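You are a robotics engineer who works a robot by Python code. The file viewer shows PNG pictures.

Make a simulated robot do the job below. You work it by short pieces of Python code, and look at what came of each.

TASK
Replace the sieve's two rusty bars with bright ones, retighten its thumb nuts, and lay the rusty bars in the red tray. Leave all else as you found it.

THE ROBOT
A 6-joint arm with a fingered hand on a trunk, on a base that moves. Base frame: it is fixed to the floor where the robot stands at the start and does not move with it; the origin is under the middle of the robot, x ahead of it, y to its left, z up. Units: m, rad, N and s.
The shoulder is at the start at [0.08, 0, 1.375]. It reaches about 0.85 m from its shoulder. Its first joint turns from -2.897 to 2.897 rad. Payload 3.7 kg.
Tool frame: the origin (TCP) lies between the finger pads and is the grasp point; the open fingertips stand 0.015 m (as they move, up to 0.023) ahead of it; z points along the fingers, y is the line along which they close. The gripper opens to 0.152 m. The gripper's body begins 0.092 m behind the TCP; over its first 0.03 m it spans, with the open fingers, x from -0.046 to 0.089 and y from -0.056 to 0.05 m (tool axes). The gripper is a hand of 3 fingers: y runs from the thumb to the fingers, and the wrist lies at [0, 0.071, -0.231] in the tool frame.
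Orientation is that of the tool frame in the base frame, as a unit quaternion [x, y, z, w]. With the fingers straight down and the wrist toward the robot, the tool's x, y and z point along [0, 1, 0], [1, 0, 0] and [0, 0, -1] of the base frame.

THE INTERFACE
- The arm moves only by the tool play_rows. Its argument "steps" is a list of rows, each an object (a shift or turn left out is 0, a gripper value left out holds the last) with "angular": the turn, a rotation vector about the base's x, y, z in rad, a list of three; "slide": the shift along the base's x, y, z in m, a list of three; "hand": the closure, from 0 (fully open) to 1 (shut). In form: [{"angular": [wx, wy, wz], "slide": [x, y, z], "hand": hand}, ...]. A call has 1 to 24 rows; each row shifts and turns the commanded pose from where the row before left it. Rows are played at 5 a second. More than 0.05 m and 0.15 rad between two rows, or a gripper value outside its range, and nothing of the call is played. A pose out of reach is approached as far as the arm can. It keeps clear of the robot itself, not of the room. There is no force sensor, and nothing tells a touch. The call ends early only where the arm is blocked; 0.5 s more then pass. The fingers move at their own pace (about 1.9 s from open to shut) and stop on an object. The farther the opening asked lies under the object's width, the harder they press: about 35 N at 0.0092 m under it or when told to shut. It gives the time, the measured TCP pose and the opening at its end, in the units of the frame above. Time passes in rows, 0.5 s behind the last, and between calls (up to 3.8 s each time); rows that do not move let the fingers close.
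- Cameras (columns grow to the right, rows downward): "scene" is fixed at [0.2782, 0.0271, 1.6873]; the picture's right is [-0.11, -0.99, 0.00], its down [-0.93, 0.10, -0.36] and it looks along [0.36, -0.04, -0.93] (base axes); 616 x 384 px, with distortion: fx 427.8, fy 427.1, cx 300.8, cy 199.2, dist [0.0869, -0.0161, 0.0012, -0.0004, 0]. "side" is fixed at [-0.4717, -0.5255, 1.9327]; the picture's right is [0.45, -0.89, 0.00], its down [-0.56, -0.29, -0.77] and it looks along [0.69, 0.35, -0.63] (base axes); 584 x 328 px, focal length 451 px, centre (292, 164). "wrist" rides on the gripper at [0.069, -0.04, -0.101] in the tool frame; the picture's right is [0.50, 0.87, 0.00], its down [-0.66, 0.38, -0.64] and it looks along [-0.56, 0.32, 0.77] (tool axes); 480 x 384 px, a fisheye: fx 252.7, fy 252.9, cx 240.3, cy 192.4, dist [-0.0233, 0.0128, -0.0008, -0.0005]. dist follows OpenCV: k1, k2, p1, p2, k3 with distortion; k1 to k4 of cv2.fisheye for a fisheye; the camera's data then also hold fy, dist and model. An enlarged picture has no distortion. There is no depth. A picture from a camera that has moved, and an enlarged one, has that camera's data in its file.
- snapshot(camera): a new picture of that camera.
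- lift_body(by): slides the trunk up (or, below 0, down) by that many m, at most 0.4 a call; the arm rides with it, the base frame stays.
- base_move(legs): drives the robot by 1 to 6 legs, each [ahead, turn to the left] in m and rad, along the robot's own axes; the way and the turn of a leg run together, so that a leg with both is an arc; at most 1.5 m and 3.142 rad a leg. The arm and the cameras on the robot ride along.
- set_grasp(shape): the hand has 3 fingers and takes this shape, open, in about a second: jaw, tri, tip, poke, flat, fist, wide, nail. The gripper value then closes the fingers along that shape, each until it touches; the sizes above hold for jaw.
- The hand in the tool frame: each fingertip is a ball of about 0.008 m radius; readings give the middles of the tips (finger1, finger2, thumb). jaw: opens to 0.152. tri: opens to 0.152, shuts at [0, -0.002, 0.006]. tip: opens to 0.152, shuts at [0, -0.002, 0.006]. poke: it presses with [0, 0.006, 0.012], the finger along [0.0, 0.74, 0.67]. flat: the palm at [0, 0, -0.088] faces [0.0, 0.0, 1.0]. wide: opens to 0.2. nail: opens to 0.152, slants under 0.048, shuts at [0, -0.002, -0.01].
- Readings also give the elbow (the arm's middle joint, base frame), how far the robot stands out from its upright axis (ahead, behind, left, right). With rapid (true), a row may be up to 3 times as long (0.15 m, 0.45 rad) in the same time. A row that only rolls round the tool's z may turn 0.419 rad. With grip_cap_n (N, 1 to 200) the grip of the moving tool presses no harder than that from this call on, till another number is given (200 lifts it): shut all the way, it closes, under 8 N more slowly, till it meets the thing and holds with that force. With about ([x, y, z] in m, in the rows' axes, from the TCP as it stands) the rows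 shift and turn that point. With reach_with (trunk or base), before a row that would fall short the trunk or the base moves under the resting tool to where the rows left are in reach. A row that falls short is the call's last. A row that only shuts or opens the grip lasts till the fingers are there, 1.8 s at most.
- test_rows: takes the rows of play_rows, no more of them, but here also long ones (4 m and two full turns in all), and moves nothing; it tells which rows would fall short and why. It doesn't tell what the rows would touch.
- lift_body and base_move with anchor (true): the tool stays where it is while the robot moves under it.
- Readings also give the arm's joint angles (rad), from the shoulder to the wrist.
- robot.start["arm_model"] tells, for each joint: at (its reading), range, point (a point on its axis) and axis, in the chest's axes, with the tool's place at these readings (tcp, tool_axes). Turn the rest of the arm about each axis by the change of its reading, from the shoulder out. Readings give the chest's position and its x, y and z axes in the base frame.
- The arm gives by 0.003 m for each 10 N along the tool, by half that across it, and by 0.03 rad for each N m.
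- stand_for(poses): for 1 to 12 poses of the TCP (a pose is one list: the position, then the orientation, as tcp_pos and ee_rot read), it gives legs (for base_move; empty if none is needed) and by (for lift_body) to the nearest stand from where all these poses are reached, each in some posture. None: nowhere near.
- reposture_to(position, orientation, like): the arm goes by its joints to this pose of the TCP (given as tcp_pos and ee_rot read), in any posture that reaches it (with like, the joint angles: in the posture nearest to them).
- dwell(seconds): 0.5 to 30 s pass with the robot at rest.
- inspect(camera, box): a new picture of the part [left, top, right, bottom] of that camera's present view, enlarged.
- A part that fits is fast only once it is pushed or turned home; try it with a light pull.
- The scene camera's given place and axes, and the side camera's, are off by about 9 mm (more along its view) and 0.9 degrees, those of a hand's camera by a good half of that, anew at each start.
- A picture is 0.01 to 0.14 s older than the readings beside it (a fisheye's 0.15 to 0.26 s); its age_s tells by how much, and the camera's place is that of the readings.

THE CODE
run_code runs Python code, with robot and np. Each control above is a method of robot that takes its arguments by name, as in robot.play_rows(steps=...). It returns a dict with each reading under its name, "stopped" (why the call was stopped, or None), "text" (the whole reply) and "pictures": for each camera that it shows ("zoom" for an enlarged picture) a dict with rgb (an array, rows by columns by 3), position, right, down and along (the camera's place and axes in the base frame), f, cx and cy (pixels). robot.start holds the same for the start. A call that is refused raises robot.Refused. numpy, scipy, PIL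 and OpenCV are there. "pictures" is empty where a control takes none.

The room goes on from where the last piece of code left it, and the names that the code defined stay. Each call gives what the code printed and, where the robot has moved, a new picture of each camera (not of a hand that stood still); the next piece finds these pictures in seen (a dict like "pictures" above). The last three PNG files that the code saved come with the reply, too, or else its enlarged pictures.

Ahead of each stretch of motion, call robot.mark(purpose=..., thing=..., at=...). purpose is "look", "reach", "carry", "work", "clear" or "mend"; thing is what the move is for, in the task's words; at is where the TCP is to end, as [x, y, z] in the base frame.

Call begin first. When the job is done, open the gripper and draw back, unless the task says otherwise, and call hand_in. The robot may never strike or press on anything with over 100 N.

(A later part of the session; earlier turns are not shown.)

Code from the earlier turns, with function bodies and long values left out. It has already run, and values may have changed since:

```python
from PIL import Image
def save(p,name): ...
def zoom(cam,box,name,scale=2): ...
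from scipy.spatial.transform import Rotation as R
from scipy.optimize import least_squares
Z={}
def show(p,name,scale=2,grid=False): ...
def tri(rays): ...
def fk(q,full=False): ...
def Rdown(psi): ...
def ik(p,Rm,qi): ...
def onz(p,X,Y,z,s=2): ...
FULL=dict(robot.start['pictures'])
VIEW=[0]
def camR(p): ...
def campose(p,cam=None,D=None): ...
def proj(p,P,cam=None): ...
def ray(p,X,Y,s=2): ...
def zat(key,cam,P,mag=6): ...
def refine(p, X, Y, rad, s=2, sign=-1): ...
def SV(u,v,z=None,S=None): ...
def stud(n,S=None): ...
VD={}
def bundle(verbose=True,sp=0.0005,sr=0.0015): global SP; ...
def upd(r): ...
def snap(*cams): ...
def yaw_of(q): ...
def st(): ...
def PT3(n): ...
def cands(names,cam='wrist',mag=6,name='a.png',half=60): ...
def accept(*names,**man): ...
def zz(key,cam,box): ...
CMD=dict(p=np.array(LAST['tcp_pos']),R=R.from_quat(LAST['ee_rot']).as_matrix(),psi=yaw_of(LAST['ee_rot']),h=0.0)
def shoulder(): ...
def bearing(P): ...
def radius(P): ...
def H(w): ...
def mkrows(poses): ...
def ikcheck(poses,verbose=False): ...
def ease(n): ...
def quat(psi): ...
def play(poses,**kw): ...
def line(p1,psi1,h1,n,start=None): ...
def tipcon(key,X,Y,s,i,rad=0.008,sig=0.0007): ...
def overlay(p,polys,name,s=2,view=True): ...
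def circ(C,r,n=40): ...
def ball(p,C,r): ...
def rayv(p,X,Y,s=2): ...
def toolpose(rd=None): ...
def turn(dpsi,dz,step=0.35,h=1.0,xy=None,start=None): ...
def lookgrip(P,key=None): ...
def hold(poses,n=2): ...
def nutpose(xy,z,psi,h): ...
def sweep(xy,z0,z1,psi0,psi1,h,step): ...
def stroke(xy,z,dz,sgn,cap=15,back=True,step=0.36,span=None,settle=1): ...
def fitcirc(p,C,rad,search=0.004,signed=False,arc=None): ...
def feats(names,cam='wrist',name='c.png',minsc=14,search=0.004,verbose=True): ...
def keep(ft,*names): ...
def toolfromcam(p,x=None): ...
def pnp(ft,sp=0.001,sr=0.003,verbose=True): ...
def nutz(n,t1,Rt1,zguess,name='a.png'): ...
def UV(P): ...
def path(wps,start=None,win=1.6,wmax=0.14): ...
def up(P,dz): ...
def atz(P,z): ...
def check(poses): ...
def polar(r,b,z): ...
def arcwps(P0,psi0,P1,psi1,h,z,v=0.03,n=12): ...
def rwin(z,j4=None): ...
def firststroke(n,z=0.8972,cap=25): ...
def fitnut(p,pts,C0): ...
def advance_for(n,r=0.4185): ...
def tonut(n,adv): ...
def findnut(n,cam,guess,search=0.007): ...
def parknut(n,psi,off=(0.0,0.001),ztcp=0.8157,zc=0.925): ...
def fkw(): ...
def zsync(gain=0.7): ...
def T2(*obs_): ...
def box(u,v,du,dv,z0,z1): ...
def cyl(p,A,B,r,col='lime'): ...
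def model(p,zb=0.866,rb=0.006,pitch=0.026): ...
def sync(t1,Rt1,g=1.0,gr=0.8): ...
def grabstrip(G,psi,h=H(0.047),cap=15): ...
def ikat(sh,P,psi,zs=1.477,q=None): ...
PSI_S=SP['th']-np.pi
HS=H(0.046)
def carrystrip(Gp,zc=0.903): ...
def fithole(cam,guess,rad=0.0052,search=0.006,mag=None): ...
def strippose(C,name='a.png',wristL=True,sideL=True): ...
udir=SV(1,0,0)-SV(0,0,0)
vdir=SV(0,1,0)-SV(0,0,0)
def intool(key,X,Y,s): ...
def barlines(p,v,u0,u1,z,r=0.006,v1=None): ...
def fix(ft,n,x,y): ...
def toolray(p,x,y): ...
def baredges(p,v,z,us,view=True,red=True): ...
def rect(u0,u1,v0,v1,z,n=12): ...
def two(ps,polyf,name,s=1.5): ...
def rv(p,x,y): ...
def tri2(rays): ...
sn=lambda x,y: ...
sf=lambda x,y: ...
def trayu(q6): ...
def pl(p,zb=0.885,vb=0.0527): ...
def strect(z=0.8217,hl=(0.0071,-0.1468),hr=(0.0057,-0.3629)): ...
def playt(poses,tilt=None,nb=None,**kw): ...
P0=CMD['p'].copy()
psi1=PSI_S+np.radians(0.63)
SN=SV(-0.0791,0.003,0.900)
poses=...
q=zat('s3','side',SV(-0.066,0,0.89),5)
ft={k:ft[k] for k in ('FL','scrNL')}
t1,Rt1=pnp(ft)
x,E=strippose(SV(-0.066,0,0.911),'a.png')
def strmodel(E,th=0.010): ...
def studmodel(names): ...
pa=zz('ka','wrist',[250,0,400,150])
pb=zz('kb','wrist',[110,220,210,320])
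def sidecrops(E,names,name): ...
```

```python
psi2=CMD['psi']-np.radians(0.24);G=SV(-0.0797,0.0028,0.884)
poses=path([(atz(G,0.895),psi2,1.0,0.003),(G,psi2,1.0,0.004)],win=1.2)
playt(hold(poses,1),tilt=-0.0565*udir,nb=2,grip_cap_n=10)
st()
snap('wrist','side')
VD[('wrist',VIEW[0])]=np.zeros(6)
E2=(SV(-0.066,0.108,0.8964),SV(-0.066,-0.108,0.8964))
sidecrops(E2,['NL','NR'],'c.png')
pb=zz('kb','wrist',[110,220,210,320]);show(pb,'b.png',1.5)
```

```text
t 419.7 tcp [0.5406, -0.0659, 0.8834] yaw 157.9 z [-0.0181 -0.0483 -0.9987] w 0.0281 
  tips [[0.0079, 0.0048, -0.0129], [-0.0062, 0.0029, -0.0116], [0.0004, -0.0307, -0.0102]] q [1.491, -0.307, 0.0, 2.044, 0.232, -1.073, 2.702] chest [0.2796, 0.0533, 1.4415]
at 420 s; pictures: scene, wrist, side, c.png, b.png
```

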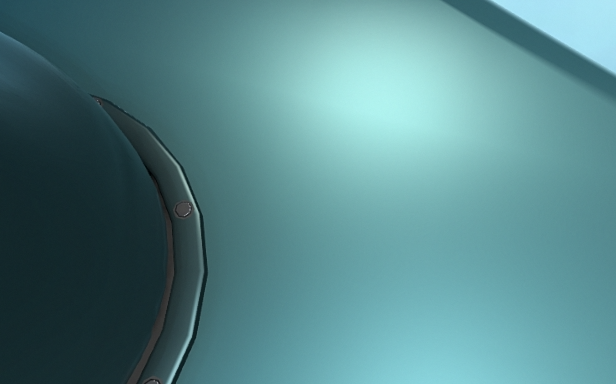

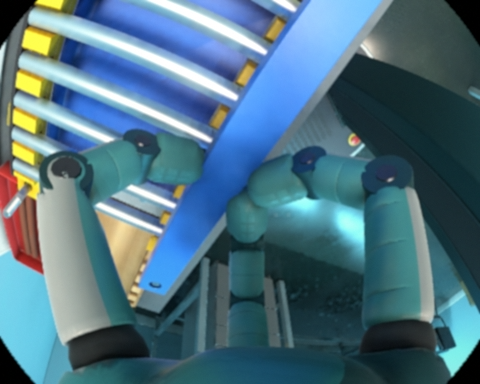

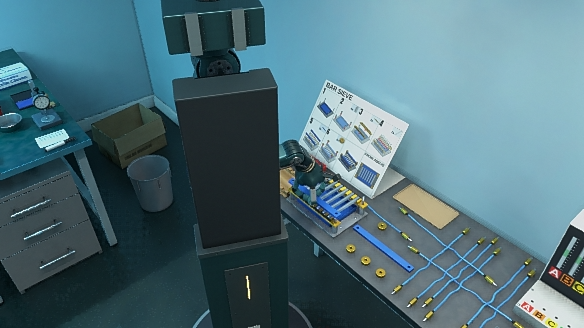

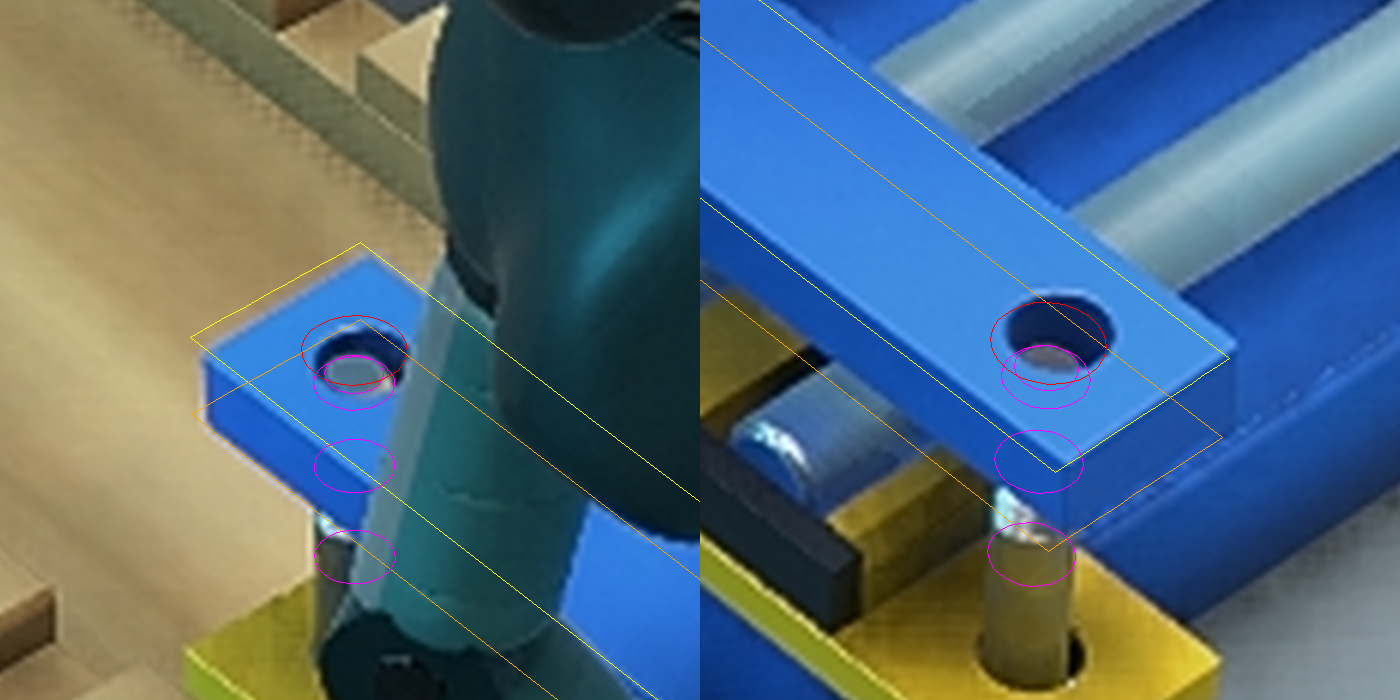

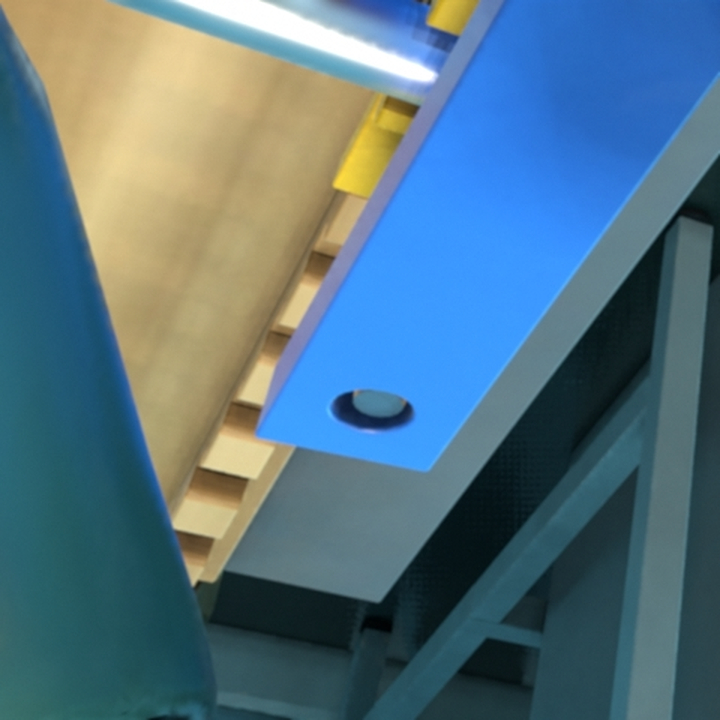

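```python
G=SV(-0.0799,0.0033,0.8688)
poses=path([(atz(G,0.875),psi2,1.0,0.005),(G,psi2,1.0,0.003)],win=1.2)
playt(hold(poses,1),tilt=-0.049*udir,nb=2,grip_cap_n=10)
st()
snap('wrist','side')
VD[('wrist',VIEW[0])]=np.zeros(6)
E2=(SV(-0.066,0.108,0.881),SV(-0.066,-0.108,0.881))
sidecrops(E2,['NL','NR'],'c.png')
pb=zz('kb','wrist',[110,220,210,320]);show(pb,'b.png',1.5)
x,E=strippose(SV(0.0062,-0.254,0.8117),'a.png',wristL=False)
```

```text
t 421.4 tcp [0.5385, -0.0649, 0.871] yaw 157.7 z [-0.0131 -0.0522 -0.9986] w 0.0282 
  tips [[0.0079, 0.0048, -0.0129], [-0.0057, 0.0032, -0.0118], [0.0003, -0.0317, -0.0099]] q [1.494, -0.311, 0.0, 1.997, 0.243, -1.019, 2.684] chest [0.2787, 0.054, 1.441]
left [ 0.0067 -0.146   0.8116] right [ 0.0058 -0.3621  0.8118] yaw err deg -0.26 pitch -0.07 cost 0.0
at 421 s; pictures: scene, wrist, side, c.png, b.png, a.png
```

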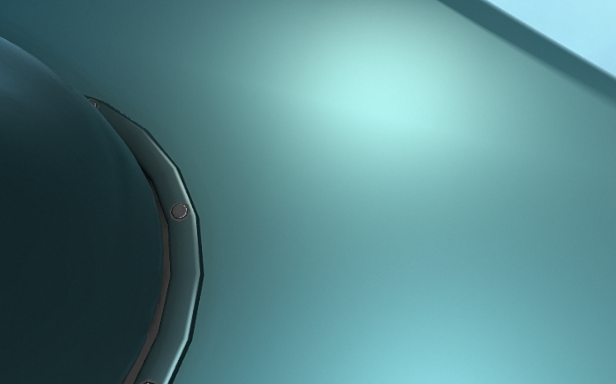

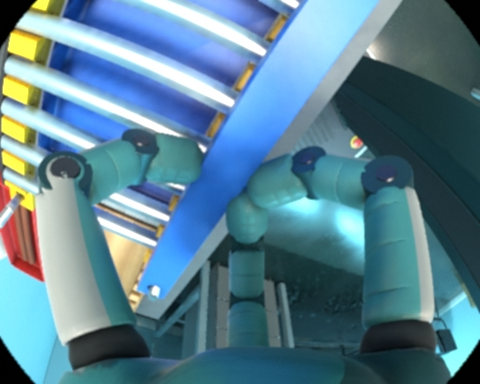

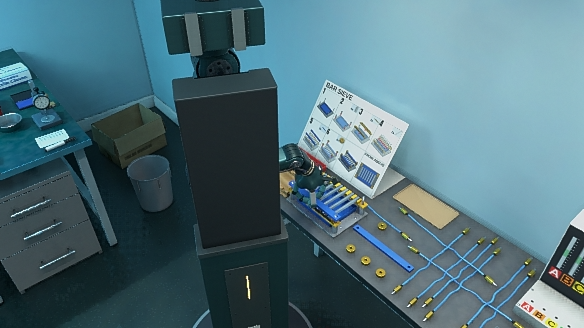

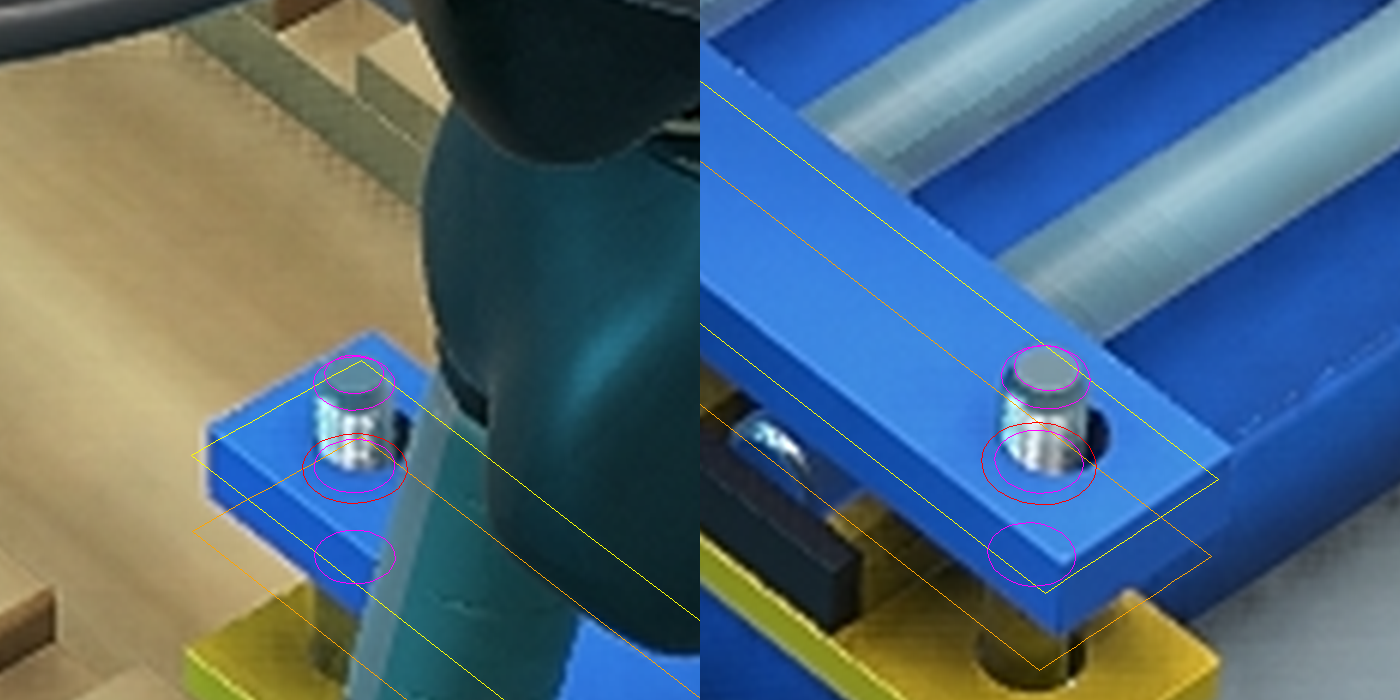

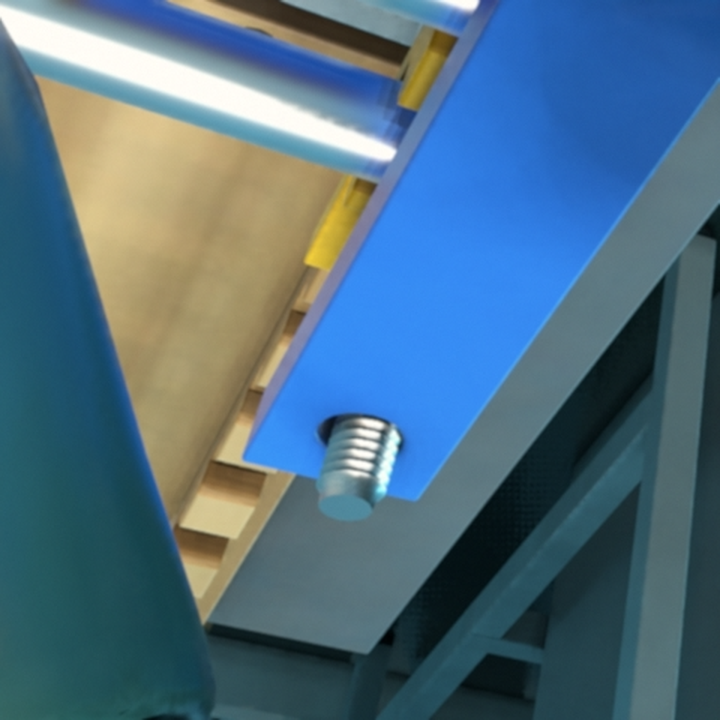

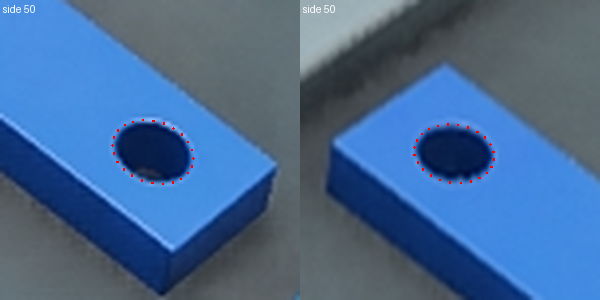

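```python
P0=CMD['p'].copy();P1=P0+0.003*udir+[0,0,0.002]
robot.mark(purpose='clear',thing='near blue strip',at=[float(x) for x in atz(P1,0.9)])
poses=[(P0+0.001*udir+[0,0,0.0005],psi2,HS),(P1,psi2,HS),(P1,psi2,HS)]
G=SV(-0.0022,-0.2516,0.8015);psi3=PSI_S-np.radians(0.26)
p2=path([(atz(P1,0.888),psi2,HS,0.008),(SV(-0.060,-0.02,0.906),psi3,HS,0.018),(SV(-0.010,-0.16,0.906),psi3,HS,0.03),(atz(G,0.865),psi3,HS,0.028),(atz(G,0.822),psi3,HS,0.018),(G,psi3,HS,0.007)],start=poses[-1],win=1.6)
check(poses+p2);print(len(p2))
playt(poses+p2[:3],grip_cap_n=8)
robot.mark(purpose='reach',thing='far blue strip',at=[float(x) for x in G])
playt(p2[3:],tilt=np.zeros(3),nb=8,grip_cap_n=8)
st()
snap('wrist','side')
VD[('wrist',VIEW[0])]=np.zeros(6)
sidecrops(E2,['NL','NR'],'c.png')
show(FULL['wrist'],'a.png',2)
t0,Rt0=toolfromcam(FULL['wrist']);tu=UV(t0);print(tu,UV(CMD['p']))
pa=zz('ka','wrist',[250,0,400,150]);pb=zz('kb','wrist',[110,220,210,320])
C=t0+Rt0@np.array([0,-0.010,-0.0105])
two([pa,pb],lambda p:strmodel((C-0.108*Rt0[:,0],C+0.108*Rt0[:,0])),'b.png',1.5)
```

```text
20
t 426.9 tcp [0.5126, -0.3306, 0.7994] yaw 157.4 z [-0.0017 -0.0011 -1.    ] w 0.0476 
  tips [[0.0261, 0.0147, -0.0101], [-0.0272, 0.0163, -0.0106], [-0.0006, -0.0314, -0.0101]] q [2.037, 0.487, 0.0, 0.724, 0.721, -0.881, 1.845] chest [0.2797, 0.0533, 1.4414]
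[-0.0051 -0.2527  0.8004] [-0.0022 -0.2516  0.8015]
at 427 s; pictures: scene, wrist, side, a.png, t.png, b.png
```

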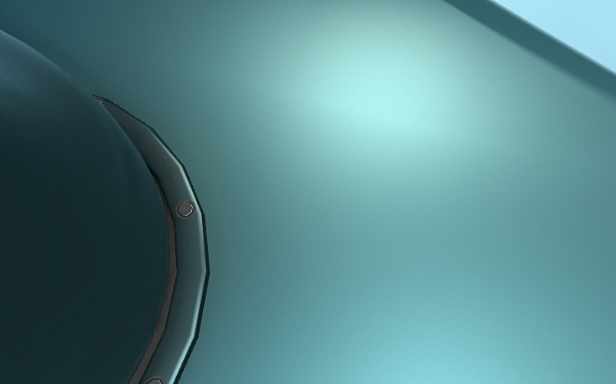

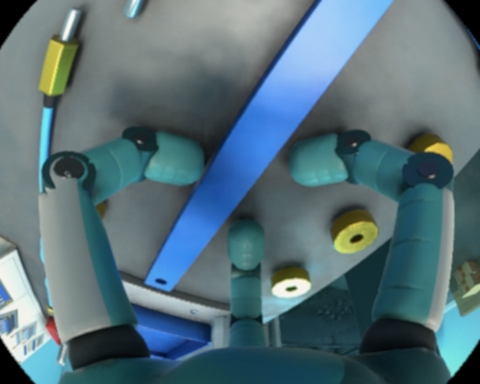

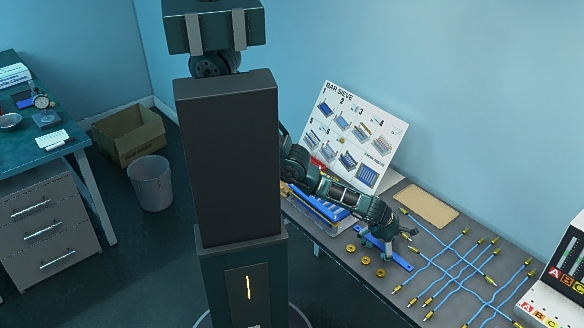

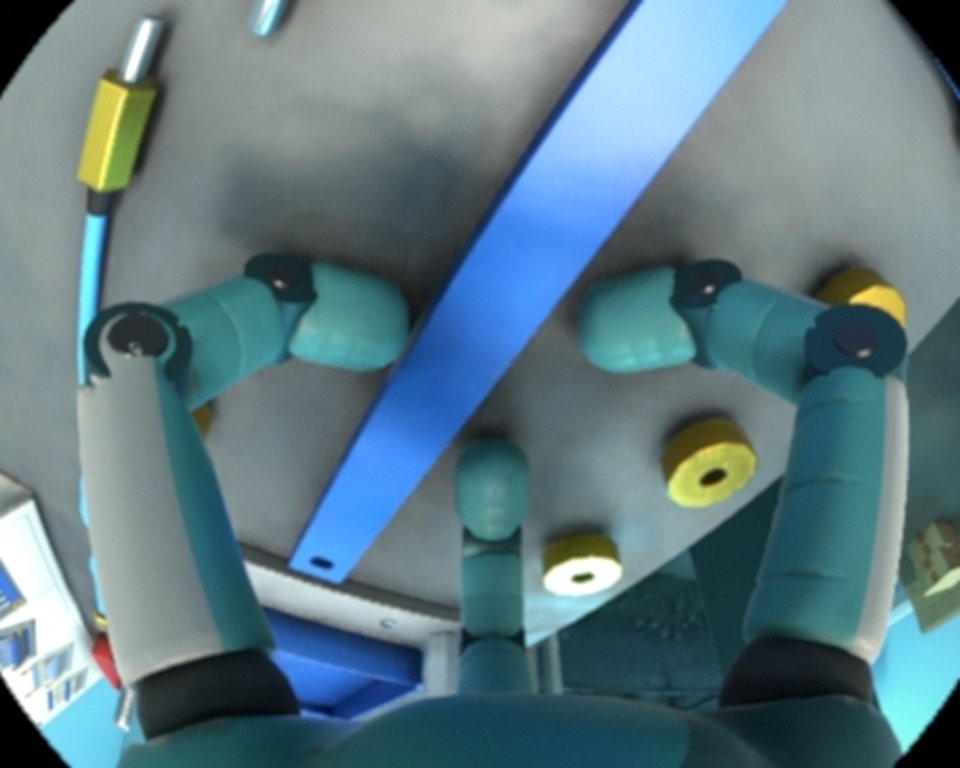

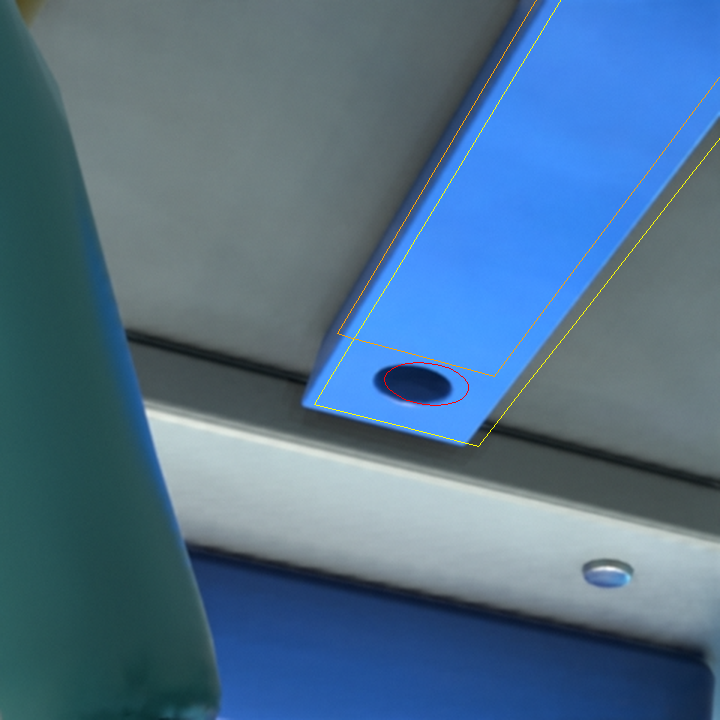

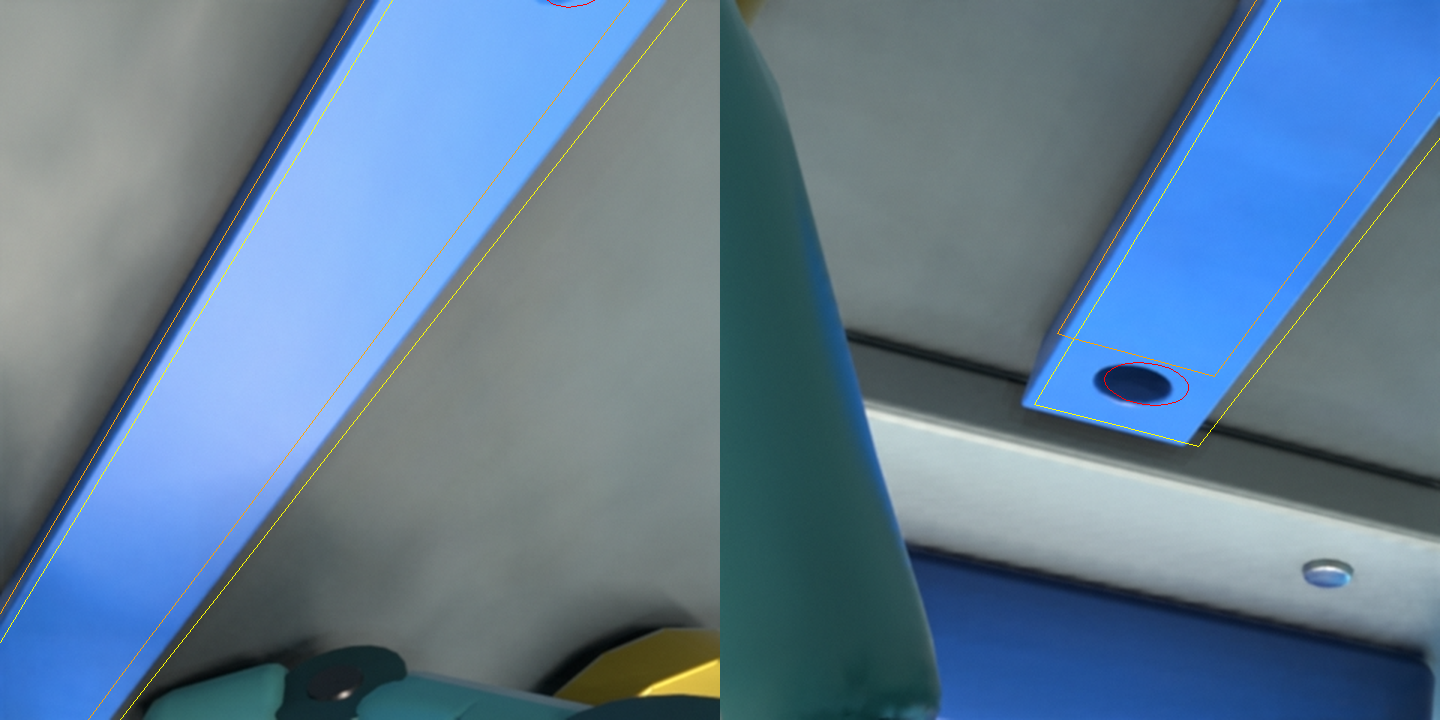

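```python
G=CMD['p'].copy()
playt(hold([(G,psi3,1.0)],2),grip_cap_n=8)
st()
robot.mark(purpose='carry',thing='far blue strip',at=[float(x) for x in SV(0.053,0.003,0.871)])
poses=path([(up(G,0.008),psi3,1.0,0.004),(up(G,0.036),psi3,1.0,0.010)],win=1.3)
playt(hold(poses,1),grip_cap_n=8)
st()
snap('wrist','side')
q=zat('s3','side',SV(0,-0.255,0.84),5);show(q,'b.png',2)
ft=feats(['scrFR','scrNR'],name=None);t1,Rt1=pnp(ft);print(UV(t1),UV(CMD['p']))
x,E=strippose(SV(0.008,-0.2545,0.848),'a.png')
print('centre',UV(x[:3]),'minus CMD',UV(x[:3])-UV(CMD['p']))
sidecrops(E2,['NL','NR'],'c.png')
```

```text
t 429.0 tcp [0.5125, -0.3305, 0.7993] yaw 157.4 z [-0.0017 -0.0011 -1.    ] w 0.0284 
  tips [[0.0077, 0.0048, -0.011], [-0.0087, 0.0057, -0.0111], [-0.0001, -0.0303, -0.0092]] q [2.037, 0.487, 0.0, 0.724, 0.721, -0.881, 1.847] chest [0.2798, 0.0532, 1.4414]
t 431.1 tcp [0.5131, -0.3299, 0.836] yaw 157.4 z [-0.0017 -0.0011 -1.    ] w 0.0278 
  tips [[0.0077, 0.0042, -0.0115], [-0.0083, 0.0041, -0.0124], [-0.0004, -0.0306, -0.0097]] q [2.033, 0.419, 0.0, 0.991, 0.634, -1.033, 1.998] chest [0.2799, 0.0531, 1.4414]
pnp tcp [ 0.5145 -0.3298  0.8355] cam-only [ 0.5146 -0.3303  0.8365] cmd [ 0.5169 -0.3277  0.8375] z [-0.0056 -0.0035 -1.    ] yaw 157.26 ['scrFR', 'scrNR']
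[-0.0037 -0.2545  0.8355] [-0.0022 -0.2516  0.8375]
left [ 0.0104 -0.1452  0.8461] right [ 0.0094 -0.3612  0.849 ] yaw err deg -0.27 pitch -0.77 cost 1.49
centre [ 0.0099 -0.2532  0.8475] minus CMD [ 0.0121 -0.0016  0.01  ]
at 431 s; pictures: scene, wrist, side, b.png, a.png, c.png
```

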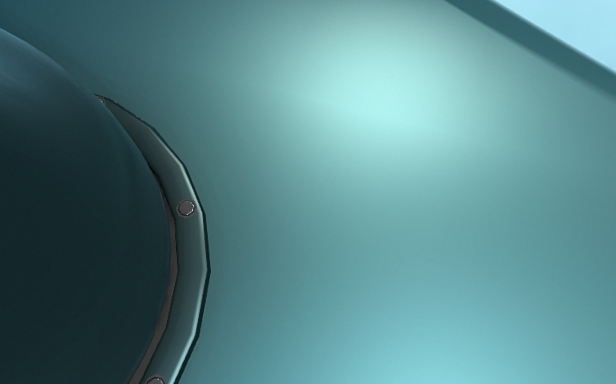

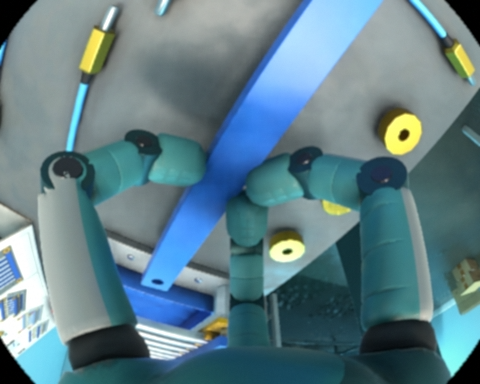

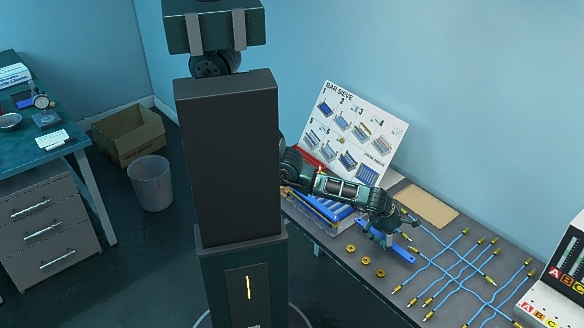

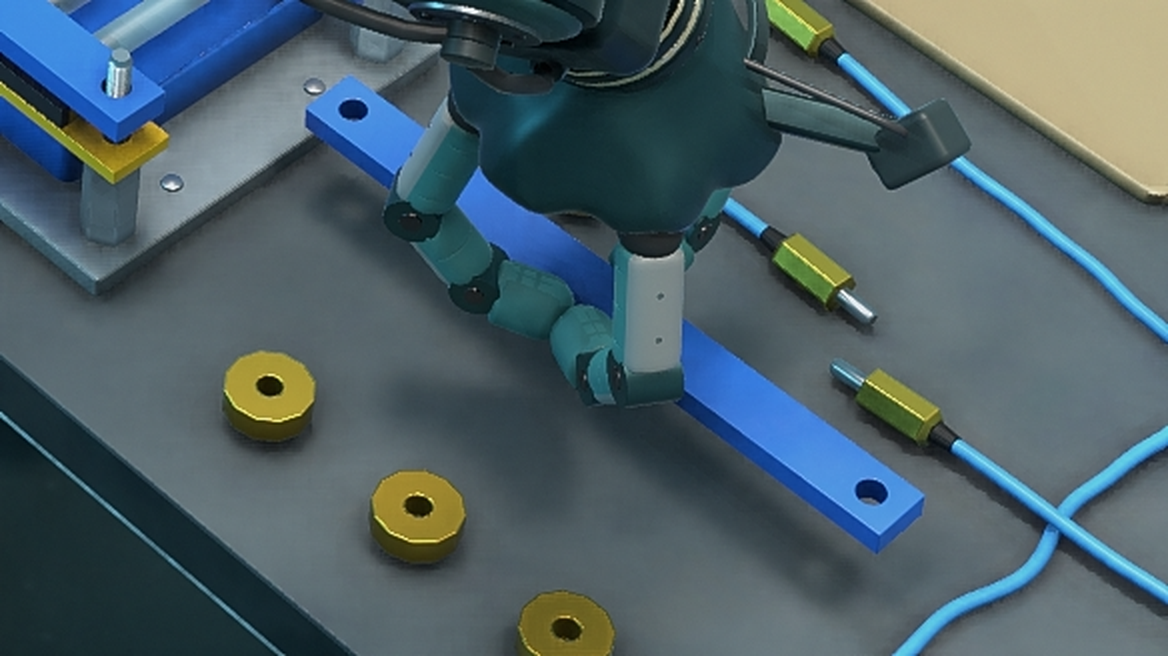

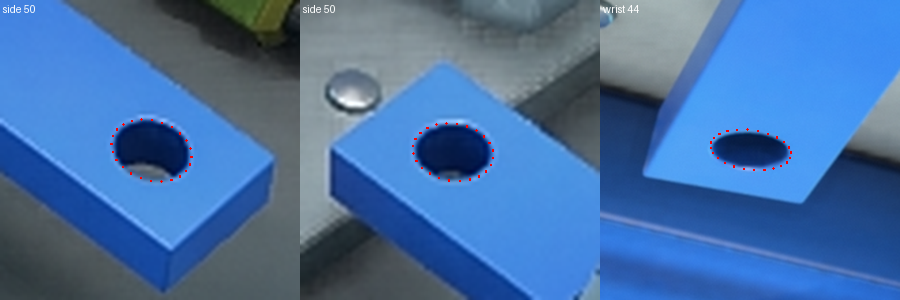

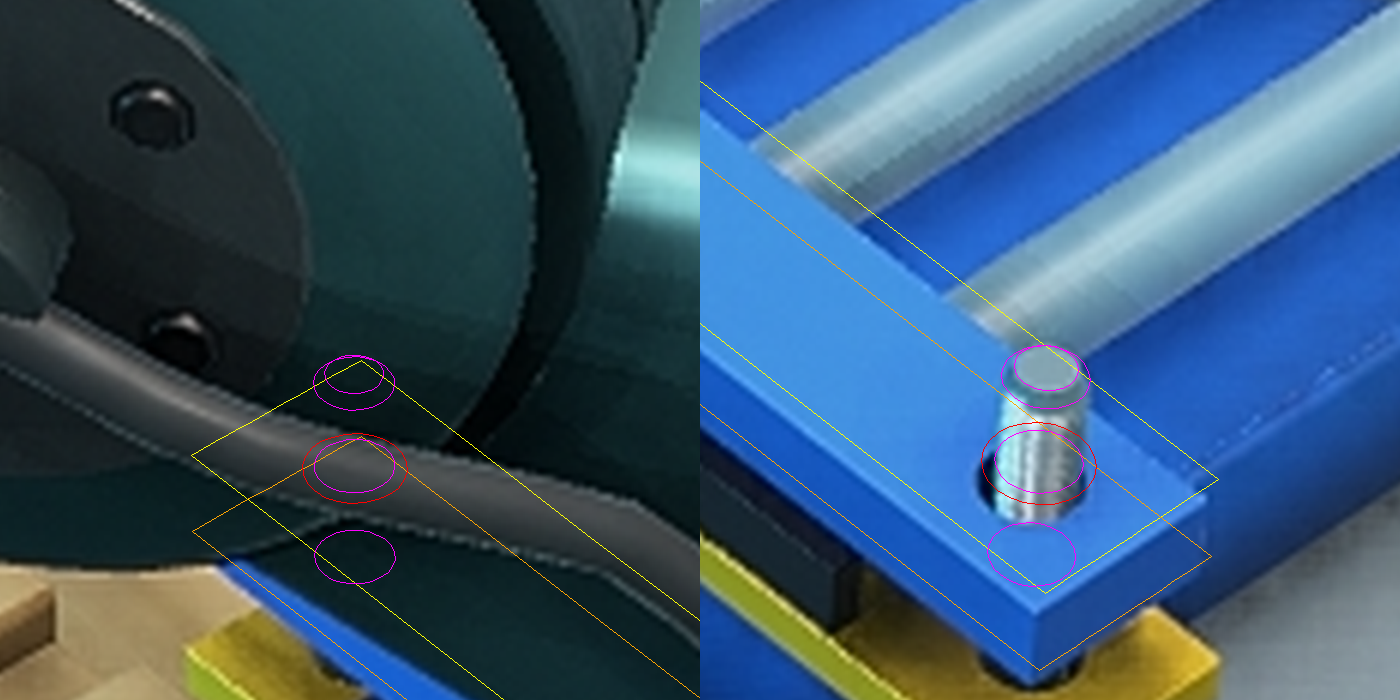

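```python
P0=CMD['p'].copy();psi1=PSI_S-np.radians(0.15)
SN=SV(0.0533,0.001,0.900)
poses=path([(atz(P0,0.882),psi3,1.0,0.014),(SV(0.012,-0.205,0.908),psi1,1.0,0.018),(SV(0.050,-0.03,0.908),psi1,1.0,0.022),(atz(SN,0.906),psi1,1.0,0.012),(SN,psi1,1.0,0.005)],win=2.2)
print(len(poses));check(poses)
playt(hold(poses,2),grip_cap_n=10)
st()
snap('wrist','side')
show(FULL['wrist'],'a.png',2)
q=zat('s3','side',SV(0.02,0,0.89),4.5);show(q,'b.png',2)
ft=feats(['NL','NR','scrFL','scrNL','scrFR','scrNR','rack1','rack2','rack3','rack4'])
```

```text
21
t 435.9 tcp [0.6629, -0.1157, 0.8982] yaw 157.4 z [-0.0017 -0.0011 -1.    ] w 0.0273 
  tips [[0.0063, 0.004, -0.0119], [-0.0083, 0.0041, -0.0124], [-0.0004, -0.0306, -0.0097]] q [1.372, 0.079, 0.0, 1.726, 0.178, -1.127, 2.869] chest [0.2799, 0.0534, 1.4414]
at 436 s; pictures: scene, wrist, side, a.png, b.png, c.png
```

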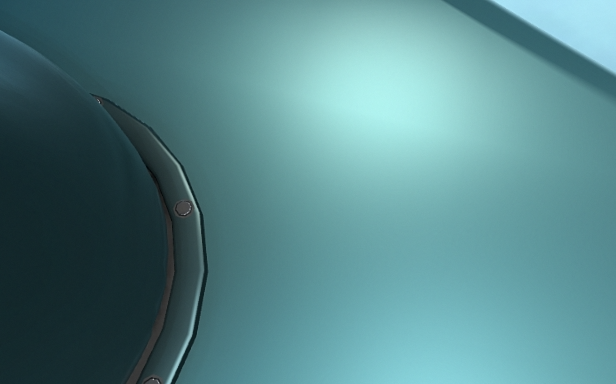

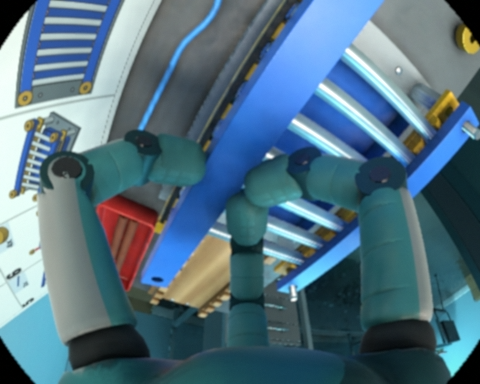

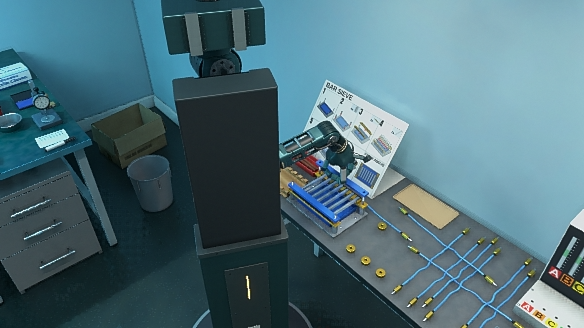

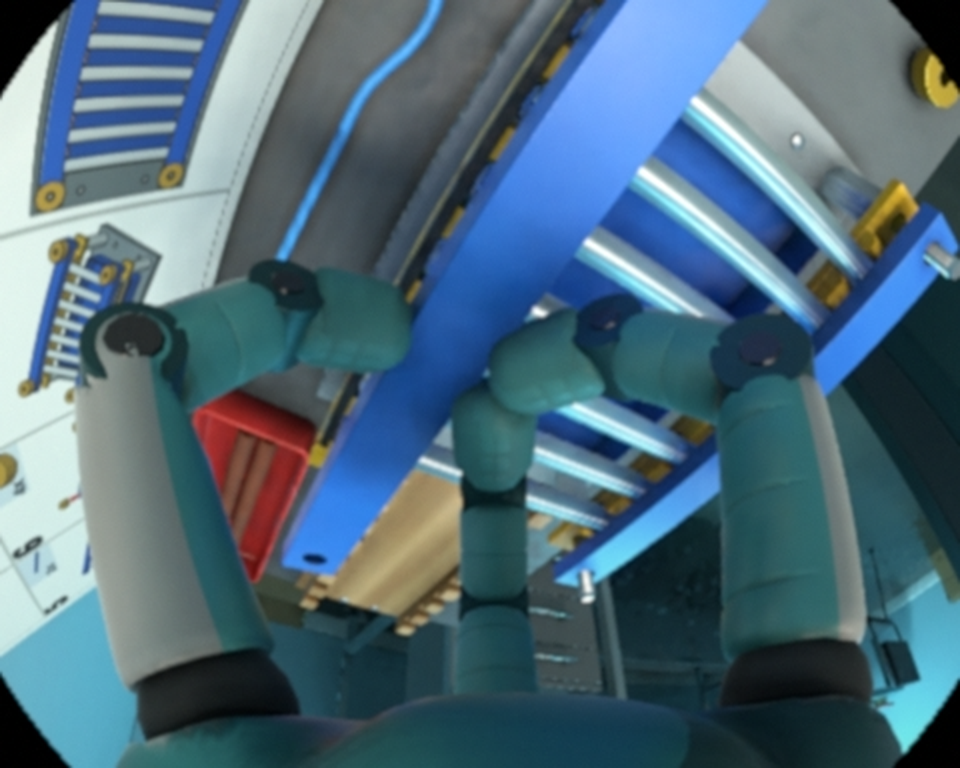

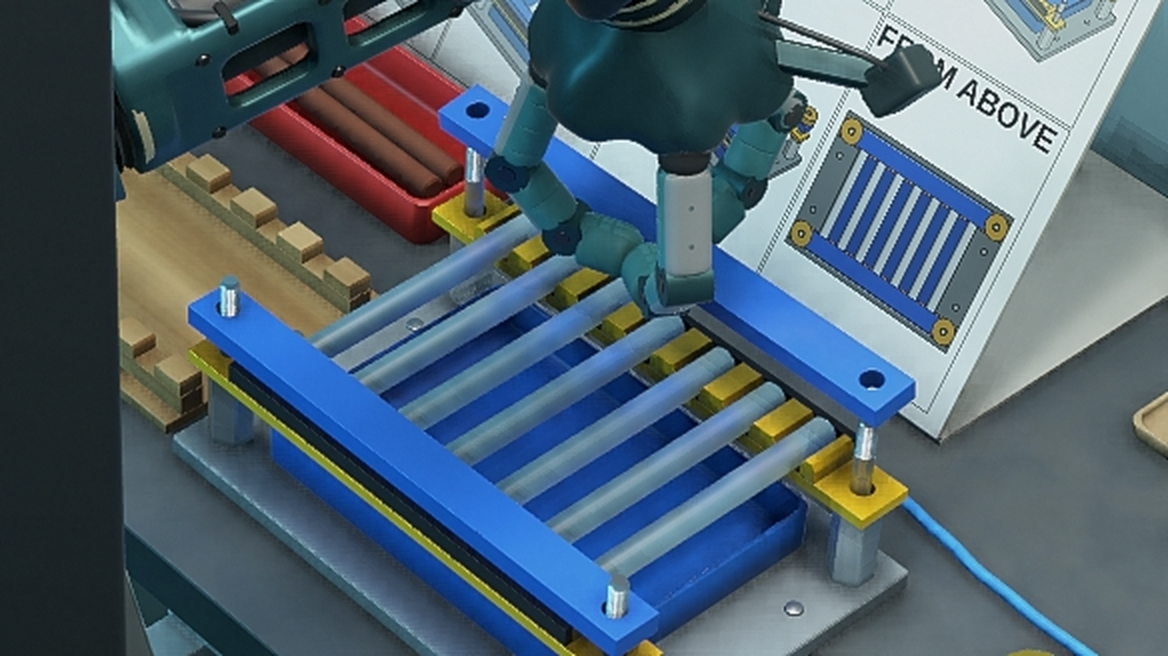

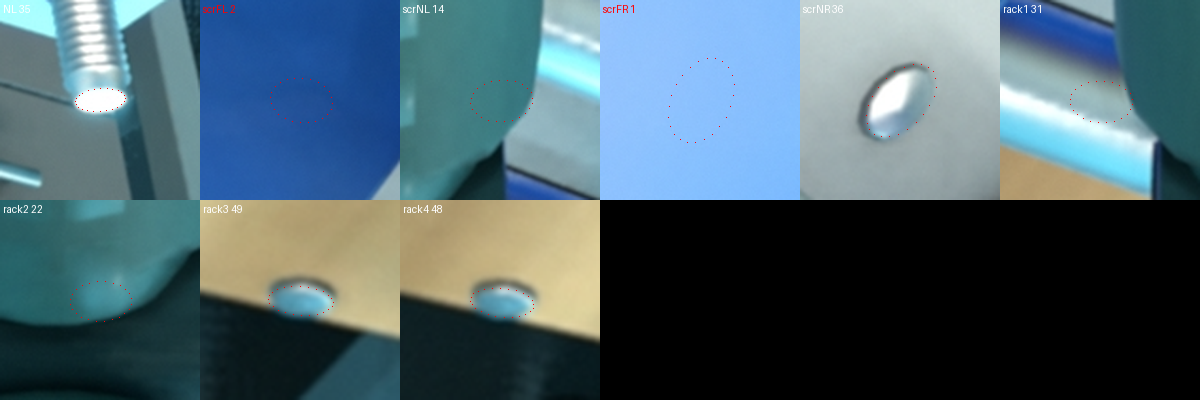

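```python
ft={k:ft[k] for k in ('NL','scrNR','rack3','rack4')}
t1,Rt1=pnp(ft);print(UV(t1),UV(CMD['p']))
x,E=strippose(SV(0.066,0,0.911),'a.png')
pa=zz('ka','wrist',[250,0,400,150]);pb=zz('kb','wrist',[110,220,210,320])
two([pa,pb],lambda p:strmodel(E),'b.png',1.5)
sidecrops(E,['FL','FR'],'c.png')
```

```text
pnp tcp [ 0.6641 -0.1152  0.899 ] cam-only [ 0.663  -0.1162  0.9007] cmd [ 0.6651 -0.1157  0.9   ] z [ 0.0004 -0.0028 -1.    ] yaw 157.48 ['NL', 'scrNR', 'rack3', 'rack4']
[0.0522 0.0011 0.899 ] [0.0533 0.001  0.9   ]
left [0.0666 0.1089 0.9094] right [ 0.0657 -0.1072  0.912 ] yaw err deg -0.23 pitch -0.69 cost 0.11
at 436 s; pictures: a.png, b.png, c.png
```

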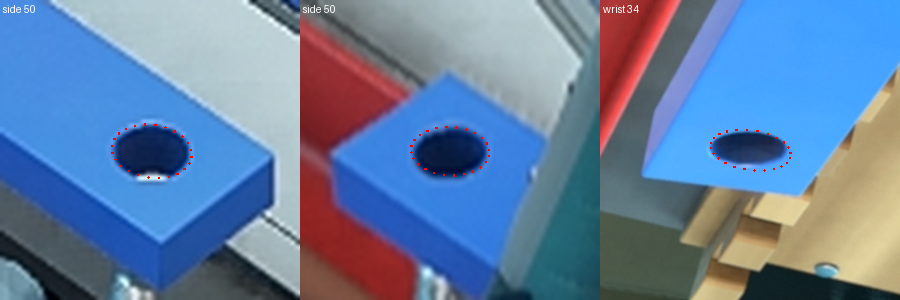

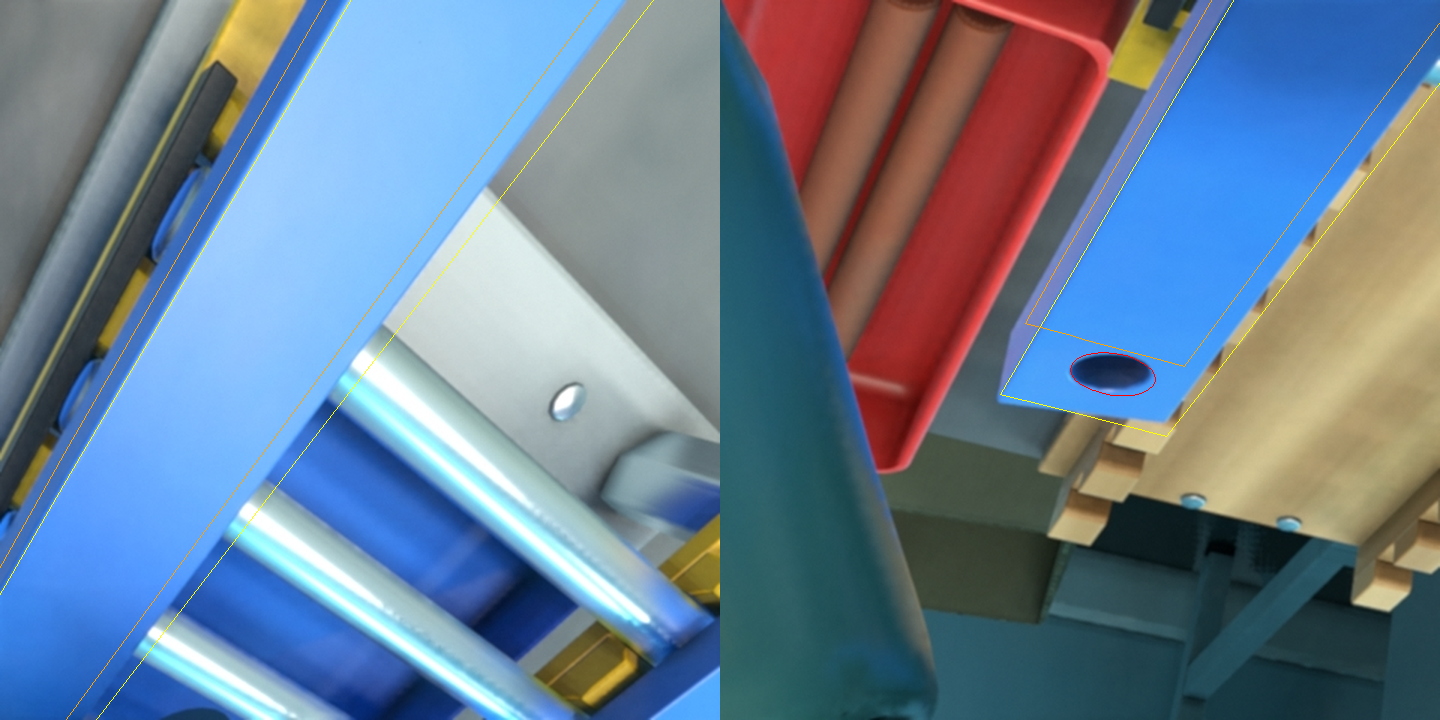

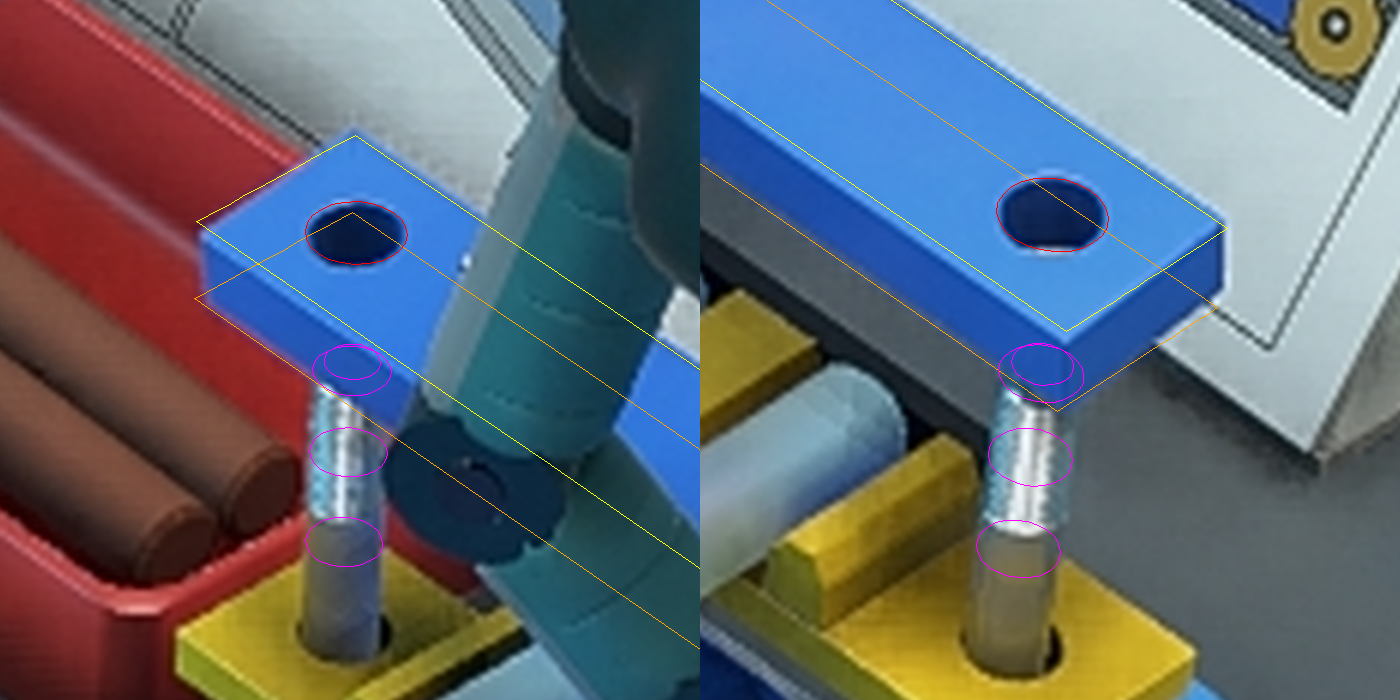

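```python
def scray(n,x,y):
    p=Z['sc'+n];h,w=p['rgb'].shape[:2];return rv(p,(w*6//2-350+x)/6,(h*6//2-350+y)/6)
# (model point in strip axes u,v,z ; ray ; sigma)
obs=[((0.011,0.12,0),rv(pb,278/1.5,401/1.5),.0002),((-0.011,0.12,0),rv(pb,451/1.5,424/1.5),.0002),((0.011,0.12,-0.01),rv(pb,292/1.5,328/1.5),.0003),
     ((-0.011,0.12,0),scray('FL',199,235),.0004),((-0.011,0.12,-0.01),scray('FL',206,305),.0005),((0.011,0.12,0),scray('FL',356,127),.0004),
     ((-0.011,-0.12,0),scray('FR',362,347),.0004),((0.011,-0.12,0),scray('FR',522,219),.0004),((0.011,-0.12,-0.01),scray('FR',526,286),.0005),
     ((0,0.108,0),scray('FL',356,233),.0003),((0,-0.108,0),scray('FR',352,213),.0003),((0,0.108,0),rv(pb,392/1.5,373/1.5),.0002)]
lines=[((-0.011,0),rv(pa,628/1.5,0)),((-0.011,0),rv(pa,228/1.5,528/1.5)),((0.011,-0.01),rv(pa,308/1.5,0)),((0.011,-0.01),rv(pa,0,527/1.5))]
B0=np.column_stack([udir,vdir,[0,0,1]])
def fs(x):
    Rm=B0@R.from_rotvec(x[3:]).as_matrix();C=SV(*x[:3]);r=[np.cross(C+Rm@np.array(m)-o,d)/s for m,(o,d),s in obs]
    for (a,b),(o,d) in lines:
        n=np.cross(d,Rm[:,1]);n/=np.linalg.norm(n);r.append([(C+Rm@np.array([a,0,b])-o)@n/0.0003])
    return np.concatenate(r)
s=least_squares(fs,[0.066,0,0.911,0,0,0],x_scale=[.001]*3+[.01]*3);print(s.x[:3],np.degrees(s.x[3:]),s.cost)
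Rm=R.from_rotvec(s.x[3:]).as_matrix()
for v in (0.108,-0.108): print(s.x[:3]+Rm@[0,v,0],s.x[:3]+Rm@[0,v,-0.01])
XS=s.x.copy()
```

```text
[0.0665 0.0013 0.9099] [-0.6056 -7.6821 -0.0265] 13.87904823346408
[0.0667 0.1093 0.9088] [0.068  0.1092 0.8989]
[ 0.0664 -0.1067  0.9111] [ 0.0678 -0.1068  0.9011]
at 436 s; pictures: none, as the robot has not moved
```

```python
psi2=CMD['psi']+np.radians(0.08);G=SV(0.0533-0.0018,0.001-0.001,0.886)
TL=np.radians(5.5)*vdir+np.radians(0.6)*udir
poses=path([(atz(G,0.8995),psi2,1.0,0.0007),(G,psi2,1.0,0.004)],win=1.2)
print(len(poses))
playt(hold(poses,1),tilt=TL,nb=3,grip_cap_n=10)
st()
snap('wrist','side')
VD[('wrist',VIEW[0])]=np.zeros(6)
E2=(SV(0.066,0.108,0.8945),SV(0.066,-0.108,0.8945))
sidecrops(E2,['FL','FR'],'c.png')
pb=zz('kb','wrist',[110,220,210,320]);show(pb,'b.png',1.5)
```

```text
8
t 438.0 tcp [0.6597, -0.1181, 0.8865] yaw 157.4 z [-0.0837  0.0499 -0.9952] w 0.0273 
  tips [[0.0063, 0.004, -0.0119], [-0.0083, 0.0041, -0.0124], [-0.0004, -0.0306, -0.0097]] q [1.377, 0.14, 0.0, 1.616, 0.169, -1.178, 2.871] chest [0.2793, 0.0541, 1.4413]
at 438 s; pictures: scene, wrist, side, c.png, b.png
```

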